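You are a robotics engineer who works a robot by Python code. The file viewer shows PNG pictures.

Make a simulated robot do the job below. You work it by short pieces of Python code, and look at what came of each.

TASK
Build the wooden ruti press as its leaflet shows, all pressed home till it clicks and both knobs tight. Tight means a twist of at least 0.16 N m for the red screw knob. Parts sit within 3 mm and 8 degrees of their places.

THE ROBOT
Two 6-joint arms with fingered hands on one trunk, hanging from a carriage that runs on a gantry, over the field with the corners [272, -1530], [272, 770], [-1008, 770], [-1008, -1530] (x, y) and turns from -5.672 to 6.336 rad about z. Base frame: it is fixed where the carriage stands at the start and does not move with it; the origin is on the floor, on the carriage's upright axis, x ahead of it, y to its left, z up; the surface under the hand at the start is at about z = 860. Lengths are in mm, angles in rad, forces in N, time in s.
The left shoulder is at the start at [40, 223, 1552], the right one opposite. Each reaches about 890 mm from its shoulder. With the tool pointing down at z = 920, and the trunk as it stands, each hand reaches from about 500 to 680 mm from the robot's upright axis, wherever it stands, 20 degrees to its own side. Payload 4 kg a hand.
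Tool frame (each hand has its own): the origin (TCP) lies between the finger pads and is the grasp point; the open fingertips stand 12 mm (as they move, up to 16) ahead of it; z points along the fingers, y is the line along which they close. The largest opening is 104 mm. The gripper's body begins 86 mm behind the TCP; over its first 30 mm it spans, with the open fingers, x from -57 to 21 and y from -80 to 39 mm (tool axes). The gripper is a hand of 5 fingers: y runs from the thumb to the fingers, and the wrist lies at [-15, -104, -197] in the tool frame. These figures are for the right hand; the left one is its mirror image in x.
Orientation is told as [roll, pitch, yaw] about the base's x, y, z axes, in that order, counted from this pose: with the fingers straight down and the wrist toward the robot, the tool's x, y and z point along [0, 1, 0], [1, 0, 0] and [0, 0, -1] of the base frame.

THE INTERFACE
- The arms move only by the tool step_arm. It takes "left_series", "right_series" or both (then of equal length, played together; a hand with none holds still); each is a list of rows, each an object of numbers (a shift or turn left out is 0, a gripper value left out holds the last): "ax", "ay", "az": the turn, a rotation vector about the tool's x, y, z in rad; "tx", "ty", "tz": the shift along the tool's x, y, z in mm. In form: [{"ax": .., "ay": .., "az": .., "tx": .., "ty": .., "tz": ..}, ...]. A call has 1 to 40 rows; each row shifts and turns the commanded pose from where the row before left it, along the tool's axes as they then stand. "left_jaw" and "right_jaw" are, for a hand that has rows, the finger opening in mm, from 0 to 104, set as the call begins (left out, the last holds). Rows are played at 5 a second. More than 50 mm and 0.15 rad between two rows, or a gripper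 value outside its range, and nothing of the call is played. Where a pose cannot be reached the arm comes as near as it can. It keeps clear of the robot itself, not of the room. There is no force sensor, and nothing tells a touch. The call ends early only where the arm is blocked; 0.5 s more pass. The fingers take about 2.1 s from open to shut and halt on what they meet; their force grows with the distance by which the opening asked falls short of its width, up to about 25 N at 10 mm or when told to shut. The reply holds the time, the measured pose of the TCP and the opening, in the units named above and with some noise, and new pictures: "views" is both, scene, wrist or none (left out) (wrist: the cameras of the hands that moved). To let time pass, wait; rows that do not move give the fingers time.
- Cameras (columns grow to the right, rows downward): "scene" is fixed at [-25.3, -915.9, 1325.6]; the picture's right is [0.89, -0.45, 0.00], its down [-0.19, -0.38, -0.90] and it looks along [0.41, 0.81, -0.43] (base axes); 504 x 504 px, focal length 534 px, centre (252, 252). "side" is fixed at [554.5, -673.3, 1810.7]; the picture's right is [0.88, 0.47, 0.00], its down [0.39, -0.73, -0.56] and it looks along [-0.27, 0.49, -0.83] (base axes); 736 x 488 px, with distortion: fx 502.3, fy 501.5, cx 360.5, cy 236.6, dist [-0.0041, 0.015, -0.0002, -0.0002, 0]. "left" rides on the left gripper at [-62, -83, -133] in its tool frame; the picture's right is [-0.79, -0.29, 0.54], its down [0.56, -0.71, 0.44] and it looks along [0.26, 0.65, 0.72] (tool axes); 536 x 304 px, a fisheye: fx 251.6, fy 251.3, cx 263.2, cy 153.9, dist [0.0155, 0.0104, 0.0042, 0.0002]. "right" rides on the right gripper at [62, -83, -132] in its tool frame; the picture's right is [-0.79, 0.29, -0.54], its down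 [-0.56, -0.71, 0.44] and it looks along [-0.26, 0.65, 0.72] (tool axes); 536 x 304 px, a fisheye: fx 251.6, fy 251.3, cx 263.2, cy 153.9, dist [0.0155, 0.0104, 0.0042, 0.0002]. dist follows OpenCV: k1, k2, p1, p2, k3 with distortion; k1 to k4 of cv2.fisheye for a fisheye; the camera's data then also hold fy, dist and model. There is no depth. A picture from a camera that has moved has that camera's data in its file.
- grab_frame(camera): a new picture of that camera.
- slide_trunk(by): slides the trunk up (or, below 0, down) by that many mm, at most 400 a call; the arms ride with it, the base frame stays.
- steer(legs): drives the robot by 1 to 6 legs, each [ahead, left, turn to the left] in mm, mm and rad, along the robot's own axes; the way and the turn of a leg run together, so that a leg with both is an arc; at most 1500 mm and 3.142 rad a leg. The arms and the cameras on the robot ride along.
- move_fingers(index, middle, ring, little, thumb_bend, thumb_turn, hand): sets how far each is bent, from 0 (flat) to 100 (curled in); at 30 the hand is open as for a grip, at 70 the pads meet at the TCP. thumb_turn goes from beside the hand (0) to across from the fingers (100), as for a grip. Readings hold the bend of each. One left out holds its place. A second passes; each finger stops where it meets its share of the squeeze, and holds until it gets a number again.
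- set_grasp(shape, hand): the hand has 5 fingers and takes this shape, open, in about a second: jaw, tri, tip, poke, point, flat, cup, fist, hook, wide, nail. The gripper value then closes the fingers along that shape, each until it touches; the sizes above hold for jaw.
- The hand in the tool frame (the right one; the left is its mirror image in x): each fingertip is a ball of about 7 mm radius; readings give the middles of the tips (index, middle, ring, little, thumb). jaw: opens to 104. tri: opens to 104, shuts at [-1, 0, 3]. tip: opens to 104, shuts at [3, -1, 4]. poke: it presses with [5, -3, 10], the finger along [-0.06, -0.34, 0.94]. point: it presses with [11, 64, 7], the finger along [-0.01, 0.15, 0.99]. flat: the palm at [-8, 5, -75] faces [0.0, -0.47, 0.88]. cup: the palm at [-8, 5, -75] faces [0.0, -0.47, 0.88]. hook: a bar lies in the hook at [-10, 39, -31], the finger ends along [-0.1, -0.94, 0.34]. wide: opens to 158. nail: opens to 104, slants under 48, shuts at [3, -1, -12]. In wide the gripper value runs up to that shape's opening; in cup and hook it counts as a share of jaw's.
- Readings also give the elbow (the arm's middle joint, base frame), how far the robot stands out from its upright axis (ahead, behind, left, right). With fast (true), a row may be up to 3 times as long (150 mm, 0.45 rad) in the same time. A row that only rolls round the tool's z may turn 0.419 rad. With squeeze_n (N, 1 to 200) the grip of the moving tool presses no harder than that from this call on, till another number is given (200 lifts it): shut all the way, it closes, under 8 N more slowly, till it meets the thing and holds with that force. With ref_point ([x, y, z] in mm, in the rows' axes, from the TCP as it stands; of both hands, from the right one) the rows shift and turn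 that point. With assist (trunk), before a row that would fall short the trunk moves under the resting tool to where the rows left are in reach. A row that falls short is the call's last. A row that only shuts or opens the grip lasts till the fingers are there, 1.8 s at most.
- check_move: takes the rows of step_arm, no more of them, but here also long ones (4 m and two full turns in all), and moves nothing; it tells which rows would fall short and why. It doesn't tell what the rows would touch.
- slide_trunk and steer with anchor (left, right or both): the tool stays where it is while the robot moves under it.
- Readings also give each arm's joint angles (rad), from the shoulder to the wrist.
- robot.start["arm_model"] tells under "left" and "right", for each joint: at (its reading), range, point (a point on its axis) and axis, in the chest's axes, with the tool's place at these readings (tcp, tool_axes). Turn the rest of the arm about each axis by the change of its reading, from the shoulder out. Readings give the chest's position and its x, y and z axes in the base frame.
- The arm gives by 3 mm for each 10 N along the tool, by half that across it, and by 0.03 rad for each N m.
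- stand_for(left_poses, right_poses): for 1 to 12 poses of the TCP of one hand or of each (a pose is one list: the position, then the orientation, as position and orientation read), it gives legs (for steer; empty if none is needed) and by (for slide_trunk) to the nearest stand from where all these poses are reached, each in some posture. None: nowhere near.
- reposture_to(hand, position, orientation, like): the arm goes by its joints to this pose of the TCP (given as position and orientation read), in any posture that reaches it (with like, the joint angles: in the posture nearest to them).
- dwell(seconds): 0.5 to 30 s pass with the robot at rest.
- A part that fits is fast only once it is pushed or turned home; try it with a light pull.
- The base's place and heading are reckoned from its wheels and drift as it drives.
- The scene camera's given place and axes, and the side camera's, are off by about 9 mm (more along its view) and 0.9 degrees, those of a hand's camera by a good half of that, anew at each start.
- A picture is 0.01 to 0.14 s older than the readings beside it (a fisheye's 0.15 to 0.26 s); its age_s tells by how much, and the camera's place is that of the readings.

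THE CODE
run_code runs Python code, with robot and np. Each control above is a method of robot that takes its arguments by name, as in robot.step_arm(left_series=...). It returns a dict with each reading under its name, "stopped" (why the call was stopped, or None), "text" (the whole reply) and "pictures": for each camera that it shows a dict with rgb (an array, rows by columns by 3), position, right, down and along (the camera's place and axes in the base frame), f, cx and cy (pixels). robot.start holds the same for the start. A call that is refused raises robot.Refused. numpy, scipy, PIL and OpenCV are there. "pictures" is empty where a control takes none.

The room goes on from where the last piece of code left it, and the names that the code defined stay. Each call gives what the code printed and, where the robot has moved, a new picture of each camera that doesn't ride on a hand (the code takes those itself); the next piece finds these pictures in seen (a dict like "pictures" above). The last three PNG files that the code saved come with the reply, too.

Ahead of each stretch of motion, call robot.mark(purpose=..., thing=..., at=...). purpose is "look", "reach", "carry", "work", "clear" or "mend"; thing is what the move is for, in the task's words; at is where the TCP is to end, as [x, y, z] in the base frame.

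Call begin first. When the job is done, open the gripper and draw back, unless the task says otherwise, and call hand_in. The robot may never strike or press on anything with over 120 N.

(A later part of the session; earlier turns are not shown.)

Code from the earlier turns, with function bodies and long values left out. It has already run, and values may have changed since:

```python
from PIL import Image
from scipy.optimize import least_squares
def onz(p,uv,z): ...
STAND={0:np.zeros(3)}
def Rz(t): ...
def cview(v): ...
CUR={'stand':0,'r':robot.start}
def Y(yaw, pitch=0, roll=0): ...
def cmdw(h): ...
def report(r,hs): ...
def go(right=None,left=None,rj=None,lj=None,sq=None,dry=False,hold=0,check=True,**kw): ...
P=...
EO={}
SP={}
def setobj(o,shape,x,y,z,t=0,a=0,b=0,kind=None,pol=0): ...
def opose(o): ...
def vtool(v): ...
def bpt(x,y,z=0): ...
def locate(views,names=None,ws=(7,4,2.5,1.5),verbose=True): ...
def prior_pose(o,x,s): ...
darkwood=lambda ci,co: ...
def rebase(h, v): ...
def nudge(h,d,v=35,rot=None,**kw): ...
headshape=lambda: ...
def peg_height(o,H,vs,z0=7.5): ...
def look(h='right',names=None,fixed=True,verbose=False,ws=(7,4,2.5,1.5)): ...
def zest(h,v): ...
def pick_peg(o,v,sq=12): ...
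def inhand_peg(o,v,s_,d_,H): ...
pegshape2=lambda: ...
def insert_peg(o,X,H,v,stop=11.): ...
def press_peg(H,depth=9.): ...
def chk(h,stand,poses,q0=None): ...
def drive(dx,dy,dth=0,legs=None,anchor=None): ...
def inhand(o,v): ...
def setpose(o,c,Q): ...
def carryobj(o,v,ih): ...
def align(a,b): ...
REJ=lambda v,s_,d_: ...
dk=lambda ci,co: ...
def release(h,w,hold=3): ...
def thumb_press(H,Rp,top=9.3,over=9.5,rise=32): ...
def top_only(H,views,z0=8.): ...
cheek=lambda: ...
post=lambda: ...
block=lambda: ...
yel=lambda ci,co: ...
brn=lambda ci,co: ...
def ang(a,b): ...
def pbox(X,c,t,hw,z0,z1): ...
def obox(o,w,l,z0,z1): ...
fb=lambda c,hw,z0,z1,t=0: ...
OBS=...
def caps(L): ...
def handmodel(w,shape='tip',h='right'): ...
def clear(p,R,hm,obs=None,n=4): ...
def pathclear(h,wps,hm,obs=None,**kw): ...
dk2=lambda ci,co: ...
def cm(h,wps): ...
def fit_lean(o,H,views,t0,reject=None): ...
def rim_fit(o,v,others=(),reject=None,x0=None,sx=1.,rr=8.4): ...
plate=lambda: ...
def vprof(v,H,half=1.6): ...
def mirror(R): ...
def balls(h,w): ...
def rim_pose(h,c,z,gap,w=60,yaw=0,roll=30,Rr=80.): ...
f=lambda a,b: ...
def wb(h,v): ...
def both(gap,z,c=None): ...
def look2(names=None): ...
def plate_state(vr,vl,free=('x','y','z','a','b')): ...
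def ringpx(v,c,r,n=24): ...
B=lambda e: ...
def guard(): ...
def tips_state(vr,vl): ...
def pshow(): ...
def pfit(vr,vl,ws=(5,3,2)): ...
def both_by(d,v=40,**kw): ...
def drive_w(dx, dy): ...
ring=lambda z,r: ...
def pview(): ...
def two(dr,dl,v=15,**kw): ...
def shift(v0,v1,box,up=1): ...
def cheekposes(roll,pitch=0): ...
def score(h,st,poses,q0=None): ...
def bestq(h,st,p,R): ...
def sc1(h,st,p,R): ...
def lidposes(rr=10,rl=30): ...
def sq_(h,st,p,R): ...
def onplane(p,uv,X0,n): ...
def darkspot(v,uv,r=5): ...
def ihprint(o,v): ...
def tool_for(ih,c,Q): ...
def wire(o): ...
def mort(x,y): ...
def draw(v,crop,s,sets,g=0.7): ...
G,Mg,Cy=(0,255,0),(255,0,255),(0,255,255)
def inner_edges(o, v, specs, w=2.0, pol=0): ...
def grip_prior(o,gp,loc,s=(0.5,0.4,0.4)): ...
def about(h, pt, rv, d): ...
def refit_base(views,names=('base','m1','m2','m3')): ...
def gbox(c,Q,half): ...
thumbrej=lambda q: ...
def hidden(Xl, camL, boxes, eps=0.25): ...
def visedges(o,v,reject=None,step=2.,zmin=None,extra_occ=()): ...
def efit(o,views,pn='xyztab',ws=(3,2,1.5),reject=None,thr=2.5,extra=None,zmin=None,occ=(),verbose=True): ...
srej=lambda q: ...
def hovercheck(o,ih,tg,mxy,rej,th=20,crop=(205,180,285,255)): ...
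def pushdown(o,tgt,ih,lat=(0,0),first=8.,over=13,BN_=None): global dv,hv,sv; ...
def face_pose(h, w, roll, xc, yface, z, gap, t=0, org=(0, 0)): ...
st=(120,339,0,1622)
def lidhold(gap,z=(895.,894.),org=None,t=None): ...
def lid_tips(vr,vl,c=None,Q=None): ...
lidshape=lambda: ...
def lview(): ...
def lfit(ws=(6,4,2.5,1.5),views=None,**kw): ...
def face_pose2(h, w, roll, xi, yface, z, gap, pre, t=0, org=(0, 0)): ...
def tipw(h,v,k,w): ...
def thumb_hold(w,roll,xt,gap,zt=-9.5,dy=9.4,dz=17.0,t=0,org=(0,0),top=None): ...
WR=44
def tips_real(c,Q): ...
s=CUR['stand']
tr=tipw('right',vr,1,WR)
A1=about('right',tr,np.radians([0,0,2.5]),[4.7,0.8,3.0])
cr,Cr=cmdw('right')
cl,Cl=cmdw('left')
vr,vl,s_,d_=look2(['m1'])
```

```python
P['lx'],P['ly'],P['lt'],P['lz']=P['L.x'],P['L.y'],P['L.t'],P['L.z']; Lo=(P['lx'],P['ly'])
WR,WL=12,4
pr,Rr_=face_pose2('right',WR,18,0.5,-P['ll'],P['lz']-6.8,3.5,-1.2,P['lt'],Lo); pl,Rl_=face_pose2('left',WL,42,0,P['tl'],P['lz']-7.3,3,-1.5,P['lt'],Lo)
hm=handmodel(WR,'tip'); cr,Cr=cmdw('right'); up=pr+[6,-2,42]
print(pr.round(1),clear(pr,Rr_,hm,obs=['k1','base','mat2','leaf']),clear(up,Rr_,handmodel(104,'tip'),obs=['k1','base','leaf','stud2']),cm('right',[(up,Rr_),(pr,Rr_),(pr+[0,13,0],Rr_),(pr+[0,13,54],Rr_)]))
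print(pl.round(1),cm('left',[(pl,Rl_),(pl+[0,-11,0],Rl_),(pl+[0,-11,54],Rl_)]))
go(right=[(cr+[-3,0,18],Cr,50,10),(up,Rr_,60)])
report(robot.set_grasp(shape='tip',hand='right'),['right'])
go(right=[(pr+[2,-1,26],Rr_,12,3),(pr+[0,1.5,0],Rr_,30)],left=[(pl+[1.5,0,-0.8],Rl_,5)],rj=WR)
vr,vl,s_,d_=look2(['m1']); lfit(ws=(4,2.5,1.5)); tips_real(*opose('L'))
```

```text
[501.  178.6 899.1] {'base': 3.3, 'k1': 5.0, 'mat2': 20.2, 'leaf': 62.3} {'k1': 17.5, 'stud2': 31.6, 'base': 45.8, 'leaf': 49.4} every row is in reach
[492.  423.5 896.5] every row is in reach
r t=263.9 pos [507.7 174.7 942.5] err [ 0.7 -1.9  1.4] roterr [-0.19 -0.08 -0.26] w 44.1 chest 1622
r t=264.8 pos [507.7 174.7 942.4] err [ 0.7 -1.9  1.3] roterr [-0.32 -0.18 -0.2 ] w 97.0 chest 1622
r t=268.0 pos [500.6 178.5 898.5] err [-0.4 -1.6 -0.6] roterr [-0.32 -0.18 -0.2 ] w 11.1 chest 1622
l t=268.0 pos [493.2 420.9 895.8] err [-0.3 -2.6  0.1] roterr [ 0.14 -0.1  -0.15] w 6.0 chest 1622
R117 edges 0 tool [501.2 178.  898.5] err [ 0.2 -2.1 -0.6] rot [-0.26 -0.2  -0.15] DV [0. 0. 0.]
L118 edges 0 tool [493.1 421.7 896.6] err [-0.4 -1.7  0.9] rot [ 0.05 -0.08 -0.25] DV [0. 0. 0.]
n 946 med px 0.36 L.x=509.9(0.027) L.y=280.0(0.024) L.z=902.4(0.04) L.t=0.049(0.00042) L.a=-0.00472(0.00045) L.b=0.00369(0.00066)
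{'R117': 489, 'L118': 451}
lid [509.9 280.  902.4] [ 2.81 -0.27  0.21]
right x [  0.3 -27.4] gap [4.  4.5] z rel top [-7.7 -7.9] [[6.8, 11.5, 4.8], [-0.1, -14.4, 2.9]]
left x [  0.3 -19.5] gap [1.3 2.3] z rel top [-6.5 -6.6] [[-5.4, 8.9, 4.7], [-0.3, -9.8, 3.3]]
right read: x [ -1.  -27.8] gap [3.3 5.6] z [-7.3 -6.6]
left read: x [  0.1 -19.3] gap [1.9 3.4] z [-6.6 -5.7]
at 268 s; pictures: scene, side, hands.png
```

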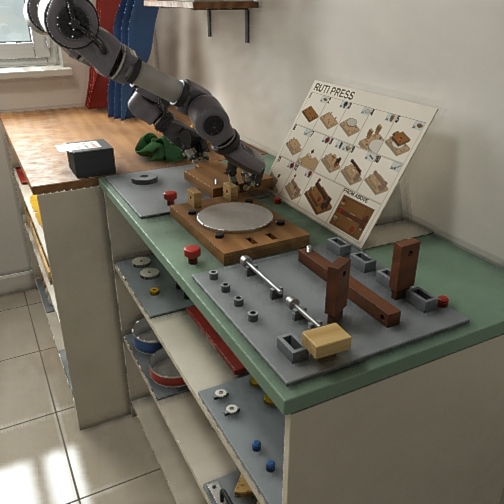

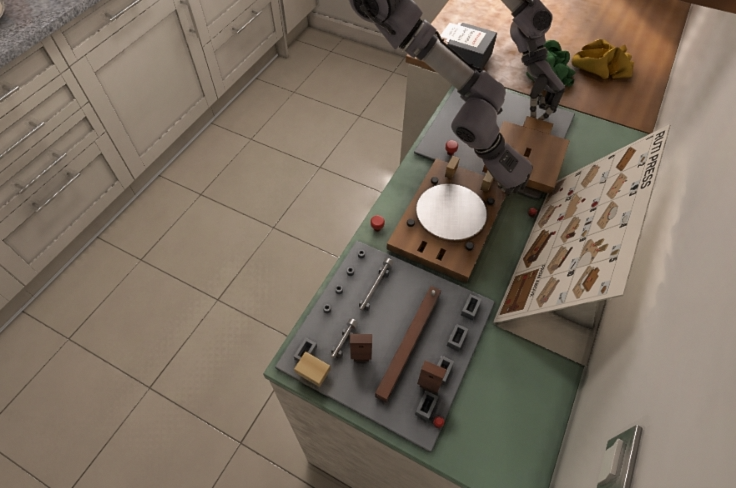

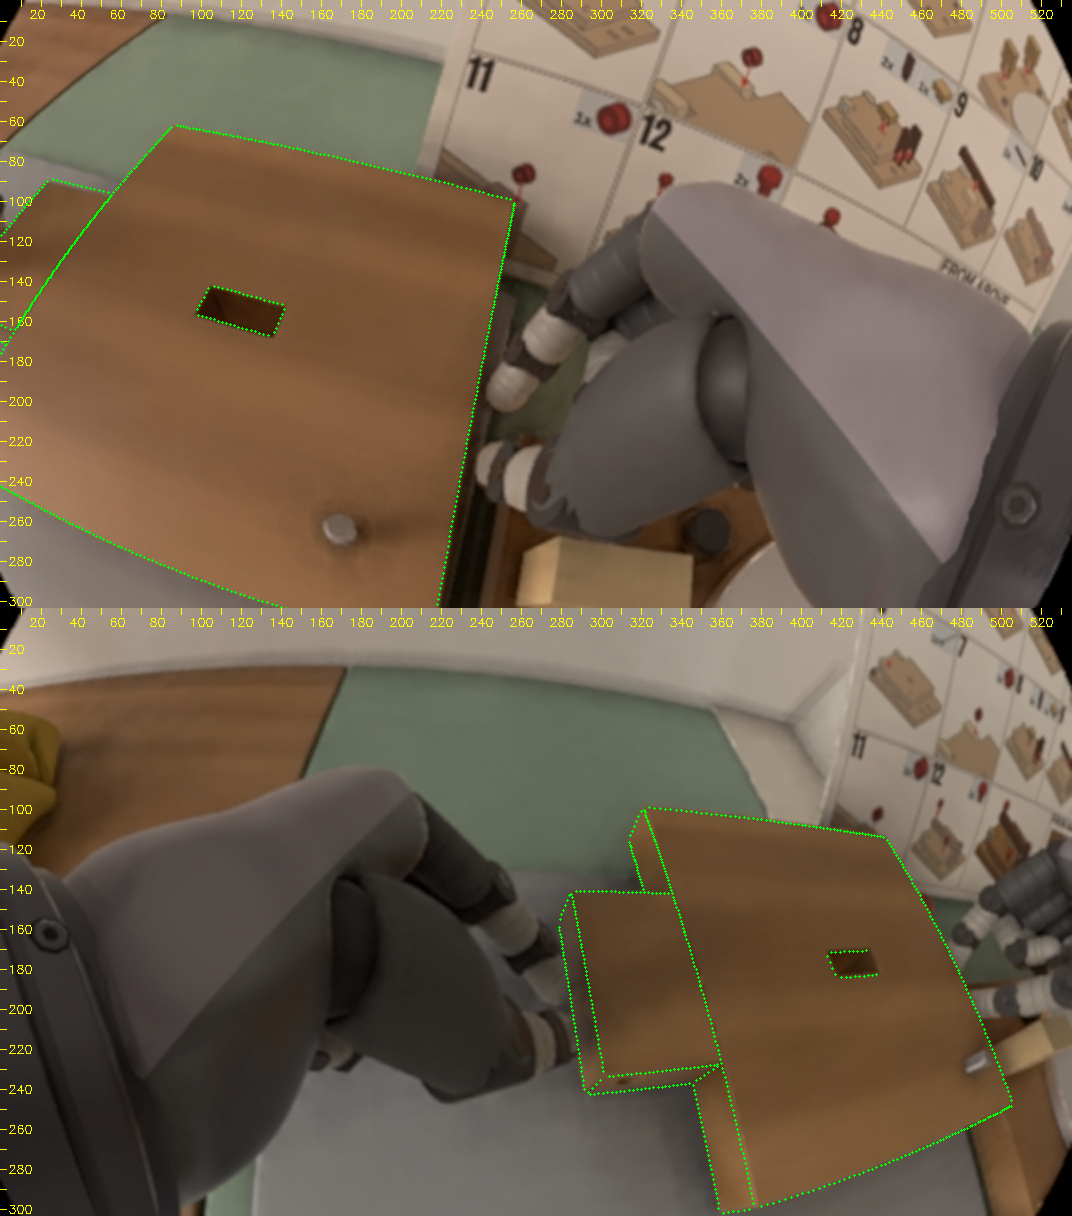

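```python
uL=Rz(P['L.t'])@[0,1,0]; cr,Cr=cmdw('right'); cl,Cl=cmdw('left')
go(right=[(cr+3.7*uL,Cr,10,1),(cr+10.7*uL,Cr,13)],left=[(cl-3*uL+[0,0,-1],Cl,8.5,1),(cl-10*uL+[0,0,-1.2],Cl,13)])
robot.mark(purpose='carry',thing='lid',at=bpt(-14,-96,25).round().tolist())
both_by([0,0,15],25)
vr,vl,s_,d_=look2(['m1'])
P['L.z']+=13; lfit(ws=(8,5,3,2,1.5)); tips_real(*opose('L'))
```

```text
r t=269.5 pos [499.8 181.7 898.4] err [-0.7 -9.1 -0.7] roterr [-0.84 -0.16 -0.46] w 14.6 chest 1622
l t=269.5 pos [493.  419.6 894.7] err [-1.   6.1  0.2] roterr [ 0.8  -0.18  0.03] w 5.0 chest 1622
r t=270.8 pos [501.7 183.2 914.1] err [ 1.2 -7.6  0. ] roterr [-1.15 -0.29 -0.56] w 11.2 chest 1622
l t=270.8 pos [494.1 417.6 910. ] err [0.1 4.1 0.5] roterr [ 0.88 -0.05 -0.05] w 4.0 chest 1622
R119 edges 0 tool [501.6 183.4 913.4] err [ 1.1 -7.4 -0.7] rot [-1.1  -0.16 -0.37] DV [0. 0. 0.]
L120 edges 0 tool [493.8 419.4 909.2] err [-0.2  6.  -0.3] rot [ 0.93 -0.1  -0.03] DV [0. 0. 0.]
n 976 med px 0.28 L.x=510.9(0.029) L.y=279.5(0.023) L.z=915.9(0.038) L.t=0.0906(0.00036) L.a=-0.0017(0.00044) L.b=-0.13(0.00062)
{'R119': 523, 'L120': 447}
lid [510.9 279.5 915.9] [ 5.19 -0.1  -7.48]
right x [ -4.5 -32. ] gap [-1.9 -2.6] z rel top [-5.6 -2.1] [[7.1, 15.8, 5.2], [-1.5, -13.7, 3.5]]
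left x [  4.4 -15.3] gap [-0.5  1.2] z rel top [-8.6 -6. ] [[-6.2, 5.6, 4.0], [-0.3, -9.8, 3.3]]
right read: x [ -1.7 -32.1] gap [-2.  -0.3] z [-6.1 -1.7]
left read: x [  1.3 -14.9] gap [-0.4  2.3] z [-6.7 -5.2]
at 271 s; pictures: scene, side, hands.png
```

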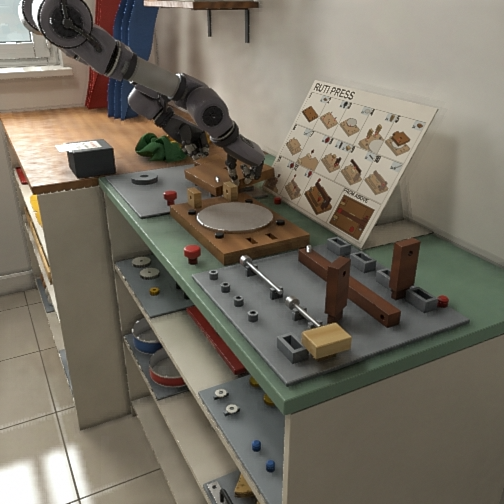

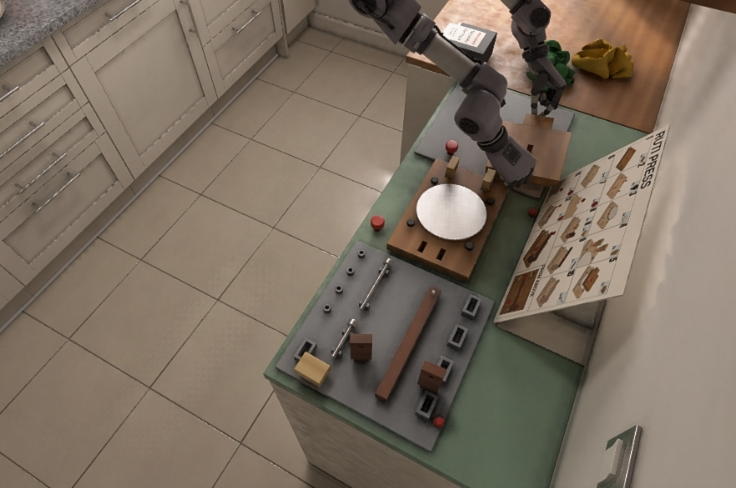

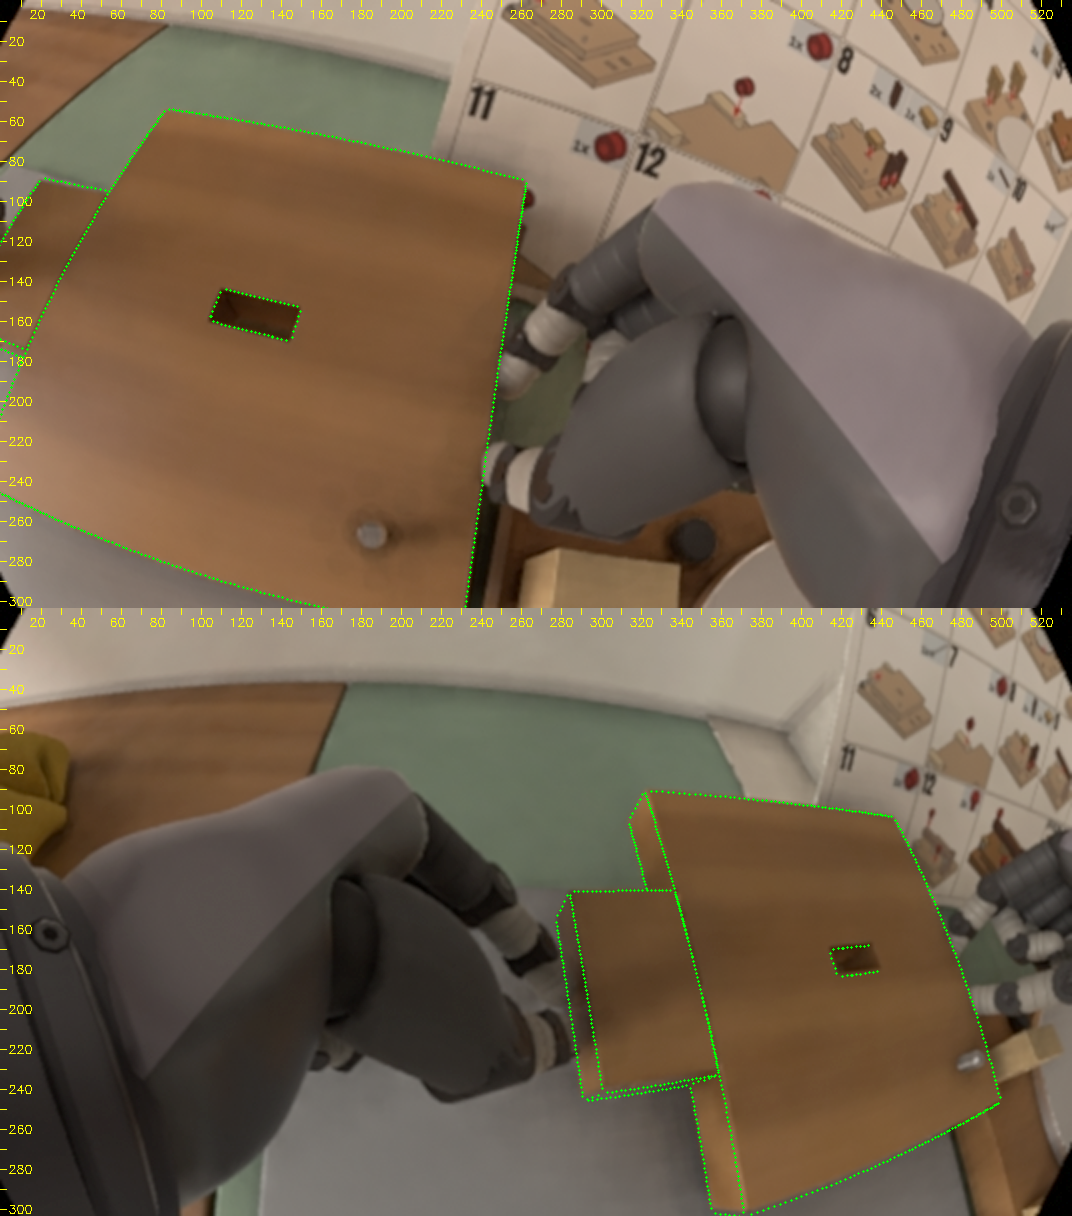

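```python
both_by([0,0,43],35)
vr,vl,s_,d_=look2(['m1'])
P['L.z']+=43; lfit(ws=(8,5,3,2,1.5)); tips_real(*opose('L'))
```

```text
r t=272.7 pos [500.1 181.3 959.2] err [-0.4 -9.5  2.1] roterr [-1.11 -0.42 -0.45] w 10.4 chest 1622
l t=272.7 pos [493.2 418.3 952.9] err [-0.8  4.8  0.4] roterr [ 0.91 -0.16 -0.05] w 4.5 chest 1622
R121 edges 0 tool [499.6 181.9 958.5] err [-0.8 -8.8  1.5] rot [-1.1  -0.34 -0.32] DV [0. 0. 0.]
L122 edges 0 tool [493.5 418.7 953. ] err [-0.6  5.3  0.6] rot [ 0.91 -0.23  0.04] DV [0. 0. 0.]
n 983 med px 0.37 L.x=505.2(0.033) L.y=278.3(0.024) L.z=960.2(0.035) L.t=0.0685(0.00039) L.a=0.000826(0.00046) L.b=-0.271(0.00066)
{'R121': 540, 'L122': 437}
lid [505.2 278.3 960.2] [  3.92   0.05 -15.52]
right x [  0.6 -26.2] gap [-1.4 -1.4] z rel top [-5.3  2. ] [[7.9, 13.7, 5.6], [-0.5, -13.0, 3.1]]
left x [  5.4 -13.8] gap [-0.2  1. ] z rel top [-10.4  -5.2] [[-6.3, 6.7, 2.8], [-0.3, -9.8, 3.3]]
right read: x [  1.5 -25.1] gap [-2.9  0.2] z [-5.8  2.7]
left read: x [  3.9 -13.3] gap [0.7 2.1] z [-7.7 -4.4]
at 273 s; pictures: scene, side, hands.png
```

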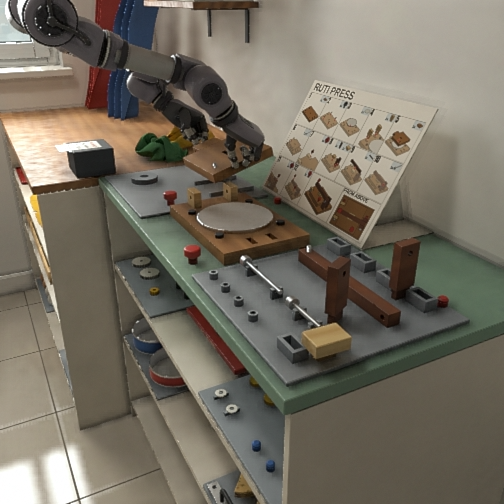

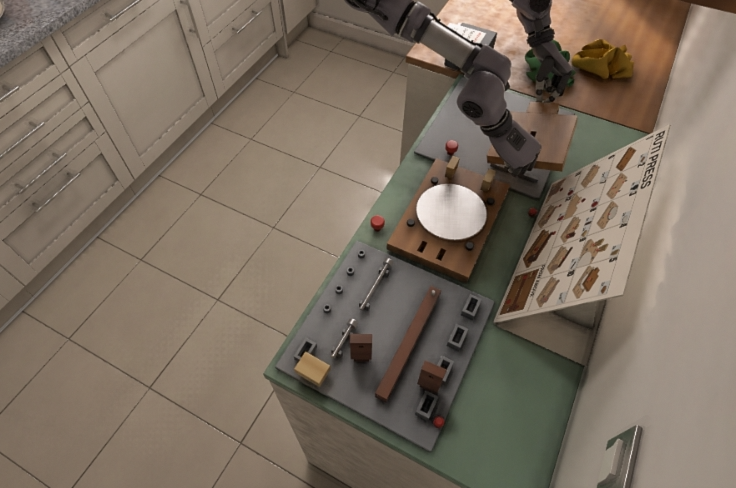

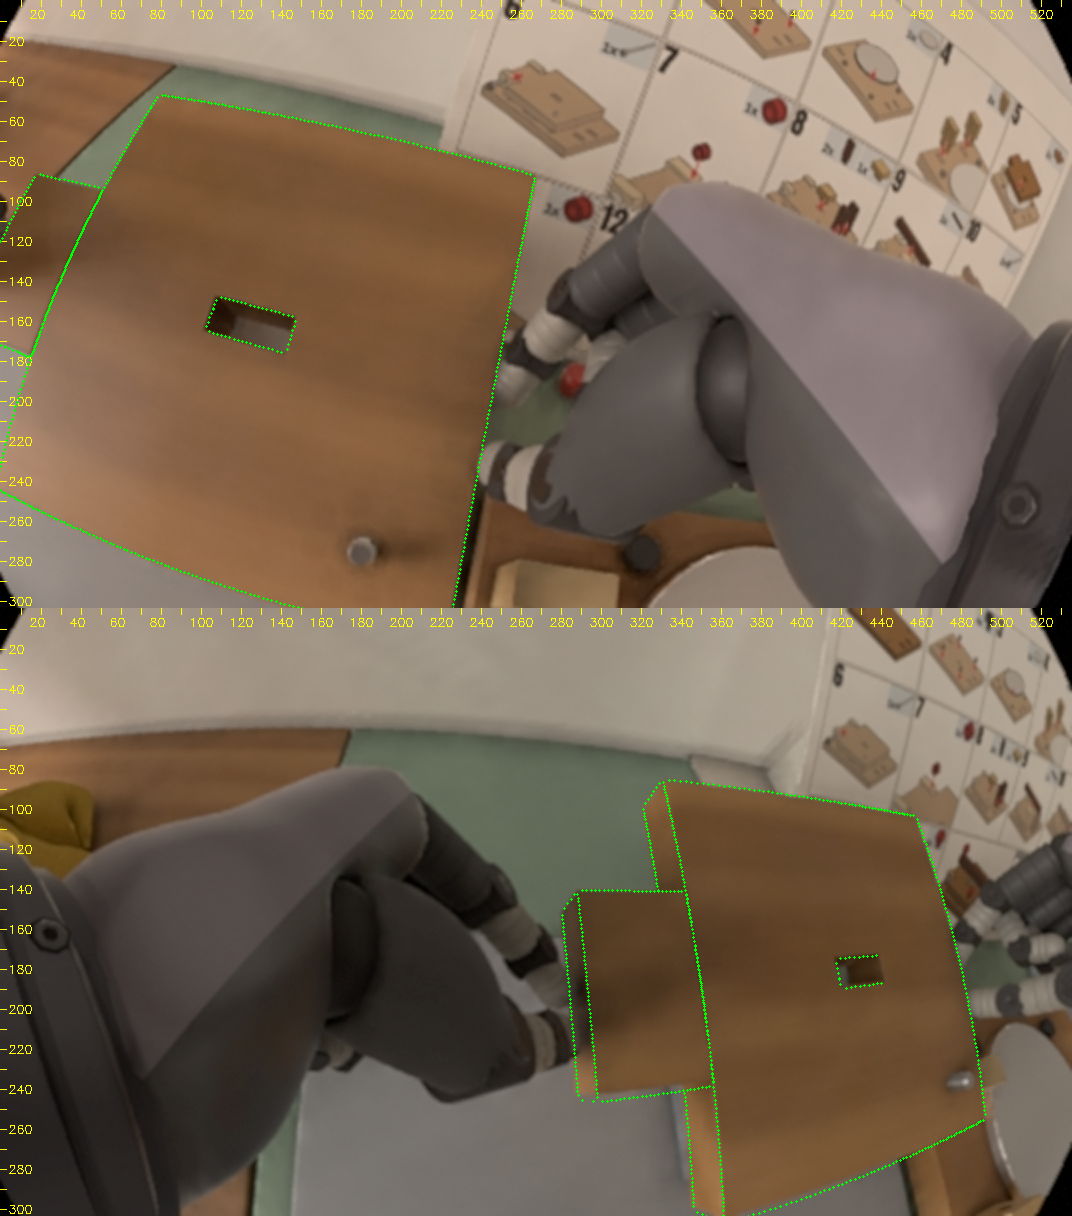

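```python
def stop_hold(w,roll,xi,gap,zi=-7.5,dy=8.2,dz=15.2,t=0,org=(0,0),top=902.6):
    b=np.array([[5.9+0.05*w,w/2+7,4.3],[0,-w/2-8,3.0]])
    def f(a): q=b@Y(a[0],a[1],roll).T; return [q[1,1]-q[0,1]-dy,q[1,2]-q[0,2]-dz]
    a=least_squares(f,[0,0]).x; R=Y(a[0],a[1],roll); q=b@R.T
    p=np.array([xi,-P['ll']-7.2-gap,top+zi])-q[0]
    return Rz(t)@p+[org[0],org[1],0],Rz(t)@R,a
org=(510,280); t_=0.06
OBS['lid']=lambda X:pbox(X,org,t_,(85.3,85.2),881,902.6)
for w,roll in ((24,24),(34,24),(44,24),(60,22),(34,30),(44,30),(24,32)):
    p_,R_,a=stop_hold(w,roll,-10,3,t=t_,org=org); hm=handmodel(w,'tip')
    print('R',w,roll,a.round(0),p_.round(0),clear(p_,R_,hm,obs=['k1','base','lid','k2']),sq_('right',st,p_+[0,11,50],R_),cm('right',[(p_,R_),(p_+[0,11,0],R_),(p_+[0,11,52],R_)])[:60])
for uv in ((210.5,193),(253,186),(194.5,182),(236,175.5)): print(onz(cview(s_),np.array(uv),881).round(0))
```

```text
R 24 24 [-24.  25.] [487. 182. 904.] {'lid': -1.4, 'k1': -1.0, 'base': 5.5, 'k2': 87.6} 0.03 [-0.12 -0.14  1.43  0.12 -0.98  0.49] every row is in reach
R 34 24 [-19.  20.] [482. 182. 904.] {'k1': -2.2, 'lid': -1.5, 'base': 5.5, 'k2': 76.6} 0.03 [-0.16 -0.14  1.47  0.14 -0.91  0.36] every row is in reach
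R 44 24 [-16.  17.] [477. 181. 904.] {'k1': -3.4, 'lid': -1.5, 'base': 5.5, 'k2': 66.3} 0.03 [-0.2  -0.14  1.49  0.17 -0.87  0.28] every row is in reach
R 60 22 [-13.  13.] [469. 180. 904.] {'k1': -3.5, 'lid': -1.5, 'base': 5.5, 'k2': 50.9} 0.02 [-0.23 -0.15  1.52  0.15 -0.82  0.19] every row is in reach
R 34 30 [-19.  21.] [482. 182. 904.] {'k1': -2.8, 'lid': -1.4, 'base': 4.1, 'k2': 75.2} 0.08 [-0.17 -0.09  1.47  0.3  -0.89  0.35] every row is in reach
R 44 30 [-16.  18.] [477. 181. 904.] {'k1': -2.3, 'lid': -1.4, 'base': 5.6, 'k2': 65.2} 0.08 [-0.2  -0.09  1.49  0.33 -0.85  0.26] every row is in reach
R 24 32 [-23.  27.] [487. 182. 904.] {'k1': -3.8, 'lid': -1.4, 'base': -0.1, 'k2': 85.2} 0.09 [-0.14 -0.08  1.44  0.32 -0.94  0.48] every row is in reach
[435. 219. 881.]
[552. 219. 881.]
[432. 316. 881.]
[552. 317. 881.]
at 273 s; pictures: scene, side
```

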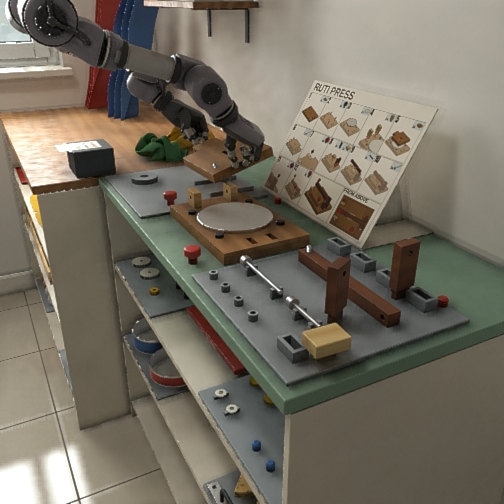

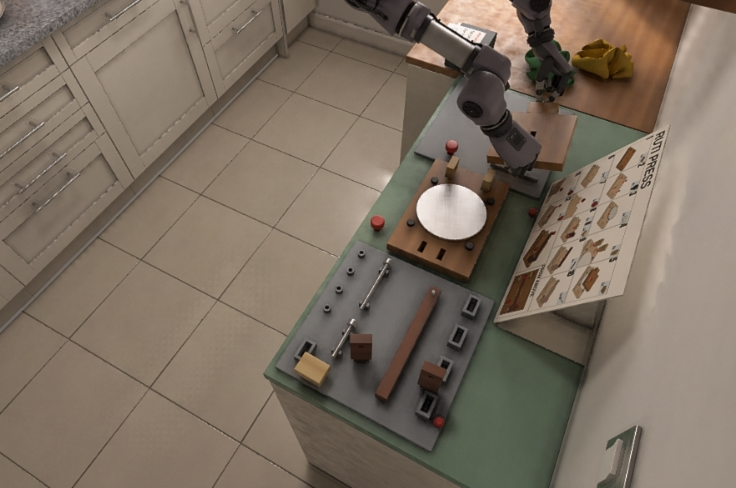

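```python
for org,t_ in (((510,280),0.06),((510,294),0.06),((514,294),0.015),((514,280),0.015)):
  for w,roll,xi in ((16,16,-8),(24,16,-8),(34,16,-8),(16,21,-8),(24,20,-8),(34,20,-8)):
    p_,R_,a=stop_hold(w,roll,xi,3,t=t_,org=org); hm=handmodel(w,'tip'); X=p_+hm[0]@R_.T; i=np.argmin(OBS['k1'](X)-hm[1])
    print(org,w,roll,a.round(0),clear(p_,R_,hm,obs=['k1','base']),hm[0][i].round(0),sq_('right',st,p_+[0,11,50],R_))
```

```text
(510, 280) 16 16 [-31.  30.] {'base': 5.8, 'k1': 6.3} [-47.  -4. -41.] -0.01 [-0.05 -0.18  1.36 -0.04 -1.1   0.63]
(510, 280) 24 16 [-24.  24.] {'base': 5.8, 'k1': 6.7} [-47.  -4. -41.] -0.03 [-0.1  -0.2   1.41 -0.07 -1.    0.48]
(510, 280) 34 16 [-19.  19.] {'k1': 4.9, 'base': 5.8} [-47.  -4. -41.] -0.03 [-0.15 -0.2   1.45 -0.06 -0.92  0.37]
(510, 280) 16 21 [-31.  32.] {'k1': 2.0, 'base': 4.7} [-47.  -4. -41.] 0.03 [-0.06 -0.14  1.38  0.07 -1.07  0.64]
(510, 280) 24 20 [-24.  25.] {'k1': 3.3, 'base': 5.8} [-47.  -4. -41.] 0.00 [-0.11 -0.17  1.42  0.03 -0.99  0.49]
(510, 280) 34 20 [-19.  20.] {'k1': 1.5, 'base': 5.8} [-47.  -4. -41.] -0.00 [-0.15 -0.17  1.46  0.04 -0.92  0.37]
(510, 294) 16 16 [-31.  30.] {'k1': 6.5, 'base': 8.4} [-47.  -4. -41.] -0.04 [-0.05 -0.21  1.35 -0.08 -1.09  0.64]
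(510, 294) 24 16 [-24.  24.] {'k1': 6.8, 'base': 12.2} [-47.  -4. -41.] -0.06 [-0.1  -0.23  1.4  -0.1  -0.99  0.49]
(510, 294) 34 16 [-19.  19.] {'k1': 5.0, 'base': 14.9} [-47.  -4. -41.] -0.07 [-0.15 -0.24  1.43 -0.1  -0.91  0.38]
(510, 294) 16 21 [-31.  32.] {'k1': 2.1, 'base': 4.7} [-47.  -4. -41.] -0.01 [-0.06 -0.18  1.37  0.03 -1.07  0.64]
(510, 294) 24 20 [-24.  25.] {'k1': 3.4, 'base': 9.1} [-47.  -4. -41.] -0.03 [-0.11 -0.2   1.41 -0.01 -0.98  0.49]
(510, 294) 34 20 [-19.  20.] {'k1': 1.5, 'base': 11.8} [-47.  -4. -41.] -0.04 [-0.15 -0.21  1.45  0.   -0.91  0.37]
(514, 294) 16 16 [-31.  30.] {'k1': 4.1, 'base': 8.3} [-47.  -4. -41.] -0.04 [-0.06 -0.21  1.36 -0.09 -1.08  0.68]
(514, 294) 24 16 [-24.  24.] {'k1': 4.5, 'base': 12.1} [-47.  -4. -41.] -0.07 [-0.11 -0.24  1.4  -0.13 -0.98  0.54]
(514, 294) 34 16 [-19.  19.] {'k1': 3.0, 'base': 14.9} [-47.  -4. -41.] -0.08 [-0.15 -0.25  1.43 -0.13 -0.9   0.43]
(514, 294) 16 21 [-31.  32.] {'k1': -0.6, 'base': 4.7} [-47.  -4. -41.] -0.01 [-0.07 -0.18  1.38  0.02 -1.05  0.69]
(514, 294) 24 20 [-24.  25.] {'k1': 0.7, 'base': 9.1} [-47.  -4. -41.] -0.04 [-0.12 -0.21  1.41 -0.03 -0.97  0.54]
(514, 294) 34 20 [-19.  20.] {'k1': -1.1, 'base': 11.8} [-47.  -4. -41.] -0.05 [-0.16 -0.22  1.45 -0.03 -0.89  0.43]
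(514, 280) 16 16 [-31.  30.] {'k1': 3.9, 'base': 5.9} [-47.  -4. -41.] -0.01 [-0.06 -0.18  1.37 -0.06 -1.09  0.68]
(514, 280) 24 16 [-24.  24.] {'k1': 4.4, 'base': 5.9} [-47.  -4. -41.] -0.03 [-0.11 -0.2   1.41 -0.09 -0.99  0.54]
(514, 280) 34 16 [-19.  19.] {'k1': 2.9, 'base': 5.9} [-47.  -4. -41.] -0.04 [-0.16 -0.21  1.45 -0.1  -0.91  0.43]
(514, 280) 16 21 [-31.  32.] {'k1': -0.8, 'base': 4.7} [-47.  -4. -41.] 0.02 [-0.07 -0.15  1.39  0.05 -1.06  0.69]
(514, 280) 24 20 [-24.  25.] {'k1': 0.6, 'base': 5.9} [-47.  -4. -41.] -0.00 [-0.12 -0.17  1.42  0.   -0.98  0.54]
(514, 280) 34 20 [-19.  20.] {'k1': -1.2, 'base': 5.9} [-47.  -4. -41.] -0.01 [-0.16 -0.18  1.46  0.01 -0.9   0.42]
at 273 s; pictures: none, as the robot has not moved
```

```python
org=(507,289); t_=0.06
for w,roll in ((24,33),(28,33),(24,36)):
    xi=(w+15)/2
    p_,R_=face_pose2('left',w,roll,xi,P['tl'],876,3,1,t_,org); p2,R2=face_pose2('left',w,roll,xi,P['tl'],895.6,-2.5,1,P['bt'],(P['bx'],P['by'])); hm=handmodel(w,'tip','left')
    print('L',w,roll,p_.round(0),clear(p_,R_,hm,obs=['mat2']),clear(p2,R2,hm,obs=['k1','k2','base','knobB']),sq_('left',st,p_+[0,-11,52],R_),cm('left',[(p_,R_),(p_+[0,-11,0],R_),(p_+[0,-11,54],R_)])[:50])
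for w,roll,pre in ((12,20,-4),(12,24,-4)):
    p_,R_=face_pose2('right',w,roll,0,-P['ll'],894.5,3,pre,t_,org); hm=handmodel(w,'tip')
    print('R',w,roll,p_.round(0),clear(p_,R_,hm,obs=['k1','base']),sq_('right',st,p_+[0,11,52],R_),cm('right',[(p_,R_),(p_+[0,11,0],R_),(p_+[0,11,54],R_)])[:50])
```

```text
L 24 33 [498. 432. 878.] {'mat2': 0.5} {'k1': 0.0, 'base': 0.2, 'k2': 1.5, 'knobB': 34.9} -0.05 [-0.19 -0.22  1.31  0.36 -0.46  0.07] left hand would fall short: row 3 (row 3: the arm 
L 28 33 [498. 432. 878.] {'mat2': 0.5} {'k1': -0.9, 'base': 0.2, 'k2': 0.4, 'knobB': 34.0} -0.05 [-0.19 -0.22  1.31  0.38 -0.47  0.04] left hand would fall short: row 3 (row 3: the arm 
L 24 36 [498. 432. 878.] {'mat2': 0.5} {'base': 0.2, 'k1': 0.6, 'k2': 2.2, 'knobB': 33.4} -0.02 [-0.18 -0.19  1.31  0.49 -0.47  0.01] left hand would fall short: row 3 (row 3: the arm 
R 12 20 [500. 186. 898.] {'k1': 6.3, 'base': 7.8} 0.03 [-0.19 -0.14  1.45  0.26 -0.68 -0.08] every row is in reach
R 12 24 [500. 186. 897.] {'k1': 4.7, 'base': 7.8} 0.06 [-0.18 -0.11  1.45  0.39 -0.7  -0.1 ] every row is in reach
at 273 s; pictures: scene, side
```

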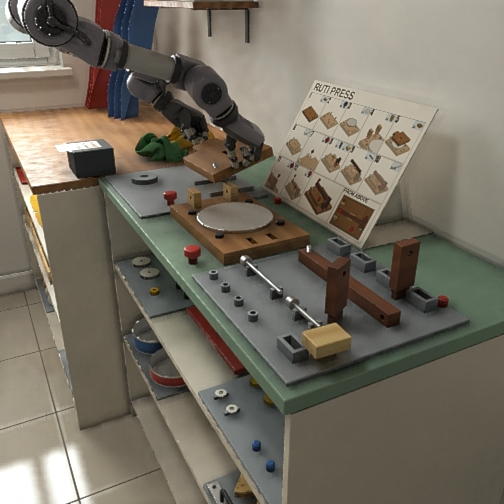

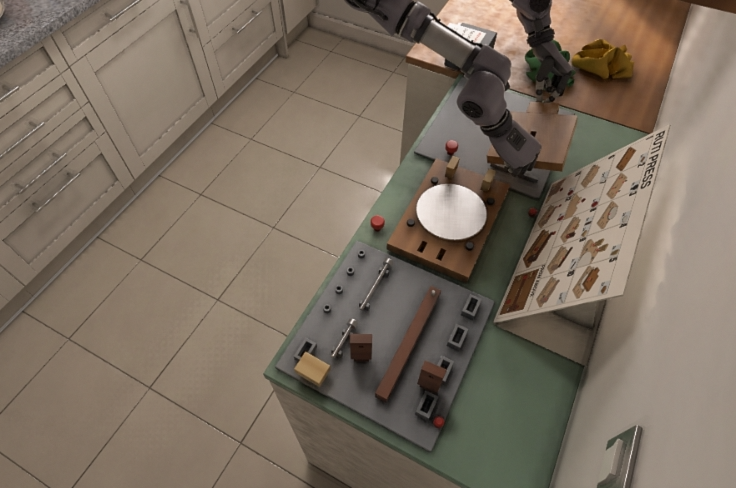

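```python
for org,t_ in (((509,296),0.03),((511,298),0.012)):
  for w,roll in ((16,34),(16,37),(20,37)):
    xi=(w+15)/2
    p_,R_=face_pose2('left',w,roll,xi-0.5,P['tl'],876.3,0,0.7,t_,org); p2,R2=face_pose2('left',w,roll,xi-0.5,P['tl'],895.9,-2.5,0.7,P['bt'],(P['bx'],P['by'])); hm=handmodel(w,'tip','left')
    print('L',org,w,roll,clear(p_,R_,hm,obs=['mat2']),clear(p2,R2,hm,obs=['k1','k2','base']),sq_('left',st,p_+[0,-8,49],R_),cm('left',[(p_,R_),(p_+[0,-8,0],R_),(p_+[0,-8,49],R_)])[:150])
  for w,roll,pre in ((12,22,-4),):
    p_,R_=face_pose2('right',w,roll,0,-P['ll'],894.5,0,pre,t_,org); hm=handmodel(w,'tip')
    print('R',w,roll,p_.round(0),clear(p_+[0,-3,0],R_,hm,obs=['k1','base']),sq_('right',st,p_+[0,8,49],R_),cm('right',[(p_,R_),(p_+[0,8,0],R_),(p_+[0,8,49],R_)])[:50])
```

```text
L (509, 296) 16 34 {'mat2': 0.8} {'base': 0.5, 'k1': 2.4, 'k2': 3.3} -0.02 [-0.16 -0.19  1.29  0.42 -0.48  0.06] every row is in reach
L (509, 296) 16 37 {'mat2': 0.8} {'base': 0.5, 'k1': 3.1, 'k2': 4.4} 0.01 [-0.16 -0.16  1.28  0.54 -0.5   0.  ] every row is in reach
L (509, 296) 20 37 {'mat2': 0.8} {'base': 0.5, 'k1': 2.0, 'k2': 3.5} 0.01 [-0.15 -0.16  1.28  0.57 -0.5  -0.03] every row is in reach
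R 12 22 [499. 197. 898.] {'k1': 11.0, 'base': 14.9} 0.02 [-0.19 -0.15  1.43  0.28 -0.66 -0.06] every row is in reach
L (511, 298) 16 34 {'mat2': 0.8} {'base': 0.5, 'k1': 2.4, 'k2': 3.3} -0.01 [-0.15 -0.18  1.28  0.44 -0.5   0.04] every row is in reach
L (511, 298) 16 37 {'mat2': 0.8} {'base': 0.5, 'k1': 3.1, 'k2': 4.4} 0.02 [-0.14 -0.15  1.27  0.56 -0.51 -0.02] every row is in reach
L (511, 298) 20 37 {'mat2': 0.8} {'base': 0.5, 'k1': 2.0, 'k2': 3.5} 0.02 [-0.14 -0.15  1.27  0.59 -0.52 -0.05] every row is in reach
R 12 22 [499. 199. 898.] {'k1': 13.3, 'base': 16.7} 0.01 [-0.19 -0.16  1.43  0.26 -0.65 -0.03] every row is in reach
at 273 s; pictures: scene, side
```

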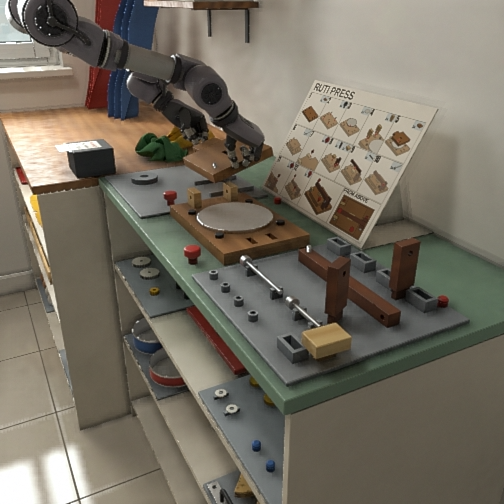

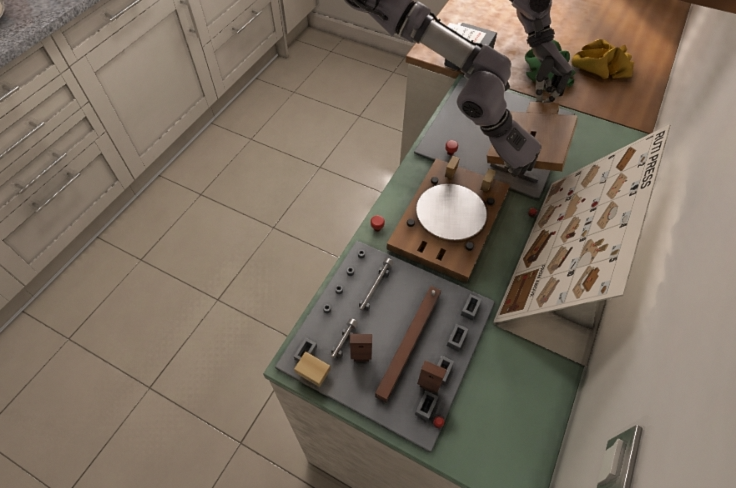

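```python
robot.mark(purpose='mend',thing='lid',at=[499,192,898])
ti=tipw('right',vr,0,WR)+[0,8,0]
A0=about('right',ti,np.radians([0,0,3.5]),[-1,17,-33]); cl,Cl=cmdw('left'); B0=cl+[5,17,-33]
go(right=[(*A0,45,10),(A0[0]+[0,0,-25],A0[1],25,1),(A0[0]+[0,-10.5,-26],A0[1],20)],left=[(B0,Cl,45,10),(B0+[0,0,-25],Cl,25,1),(B0+[0,10.5,-26],Cl,20)])
vr,vl,s_,d_=look2(['m1'])
setobj('L',lidshape,510,295.5,902.5,0.04); lfit(ws=(9,6,4,2.5,1.5)); tips_real(*opose('L'))
```

```text
r t=275.8 pos [502.  194.2 898. ] err [ 2.2 -2.3 -0.1] roterr [-0.2  -0.21 -0.03] w 12.1 chest 1622
l t=275.8 pos [498.3 438.5 893.9] err [-0.7 -2.5  0.4] roterr [ 0.14  0.14 -0.1 ] w 4.8 chest 1622
R123 edges 0 tool [500.9 193.4 897.3] err [ 1.1 -3.1 -0.7] rot [-0.13 -0.26 -0.1 ] DV [0. 0. 0.]
L124 edges 0 tool [497.9 439.  894.7] err [-1.2 -2.   1.2] rot [ 0.01  0.21 -0.09] DV [0. 0. 0.]
n 916 med px 0.28 L.x=510.6(0.024) L.y=293.7(0.027) L.z=902.2(0.038) L.t=0.0154(0.00038) L.a=-0.00235(0.00046) L.b=-0.00255(0.0006)
{'R123': 519, 'L124': 391}
lid [510.6 293.7 902.2] [ 0.88 -0.13 -0.15]
right x [  2.2 -25.3] gap [1.3 4.5] z rel top [-8.4 -8.5] [[6.6, 11.5, 3.4], [0.8, -13.8, 2.9]]
left x [ -0.2 -20.1] gap [4.8 5.1] z rel top [-8.5 -8.4] [[-5.9, 9.8, 4.2], [-0.3, -9.8, 3.3]]
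right read: x [  0.8 -25. ] gap [1.4 4.8] z [-6.8 -6.9]
left read: x [  0.5 -19.9] gap [5.6 6.2] z [-8.2 -7.5]
at 276 s; pictures: scene, side, hands.png
```

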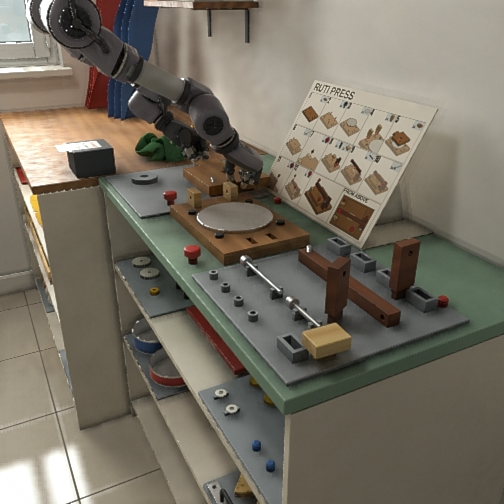

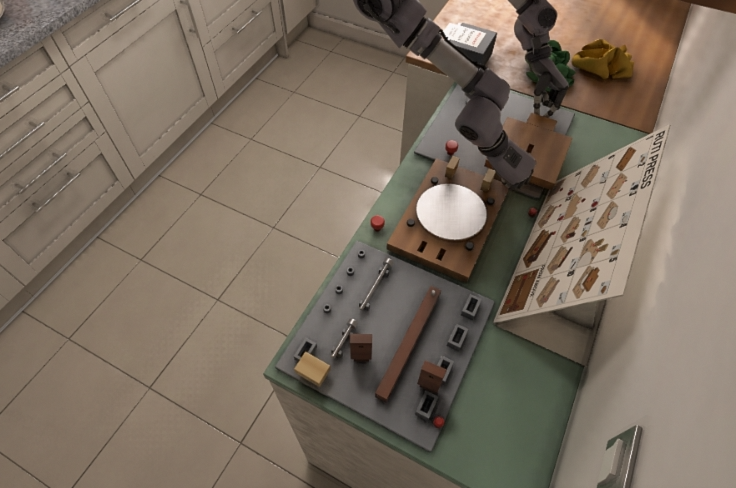

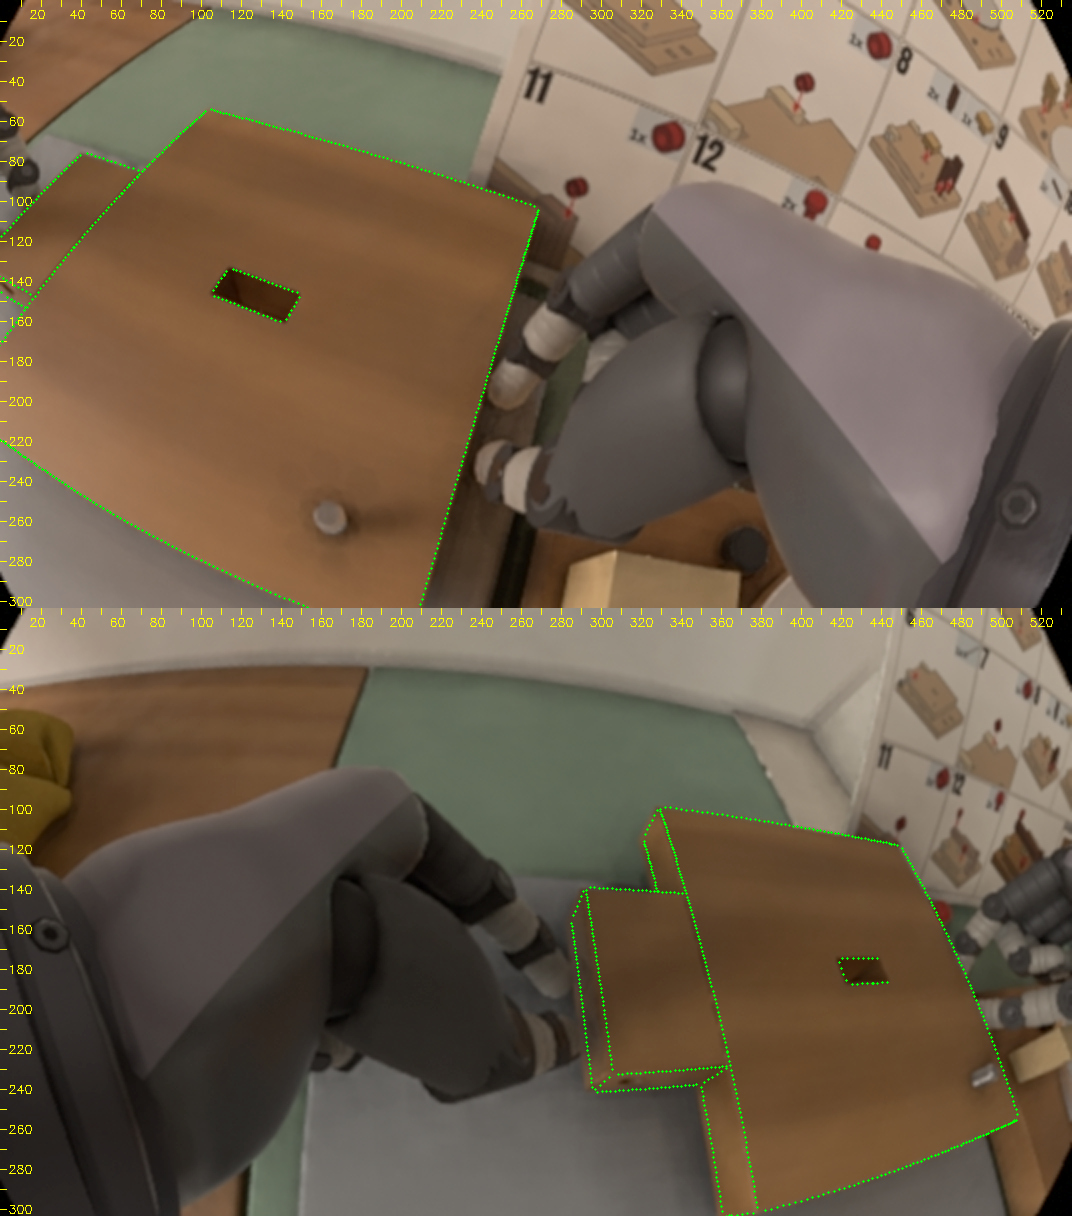

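```python
P['lx'],P['ly'],P['lt'],P['lz']=P['L.x'],P['L.y'],P['L.t'],P['L.z']; Lo=(P['lx'],P['ly']); rebase('left',vl)
WL=16
pl,Rl_=face_pose2('left',WL,36,15,P['tl'],876.3,2.5,0.7,P['lt'],Lo)
go(left=[(pl+[0,1.5,8],Rl_,25,4),(pl+[0.8,0,0],Rl_,15)],lj=WL)
vr,vl,s_,d_=look2(['m1']); lfit(ws=(4,2.5,1.5)); tips_real(*opose('L'))
```

```text
l t=277.2 pos [509.8 436.4 879. ] err [1.8 0.3 0.9] roterr [0.01 0.3  0.1 ] w 14.0 chest 1622
R125 edges 0 tool [500.7 193.5 897.2] err [ 0.9 -3.  -0.8] rot [-0.16 -0.25 -0.07] DV [0. 0. 0.]
L126 edges 0 tool [510.7 436.8 878.4] err [2.7 0.7 0.3] rot [0.   0.22 0.21] DV [0. 0. 0.]
n 810 med px 0.35 L.x=510.5(0.031) L.y=294.7(0.024) L.z=902.0(0.045) L.t=0.0185(0.00042) L.a=0.000263(0.00052) L.b=-0.00637(0.00068)
{'R125': 519, 'L126': 285}
lid [510.5 294.7 902. ] [ 1.06  0.02 -0.36]
right x [  1.8 -25.7] gap [2.2 5.4] z rel top [-8.1 -8.1] [[6.6, 11.5, 3.4], [0.8, -13.8, 2.9]]
left x [ 18.9 -12.8] gap [2.1 0.8] z rel top [-25.6 -25.3] [[-6.7, 13.5, 4.2], [0.3, -15.8, 3.4]]
right read: x [  0.3 -25.4] gap [2.3 5.7] z [-6.5 -6.5]
left read: x [ 17.5 -12.7] gap [2.2 2.2] z [-24.7 -24.8]
at 277 s; pictures: scene, side, hands.png
```

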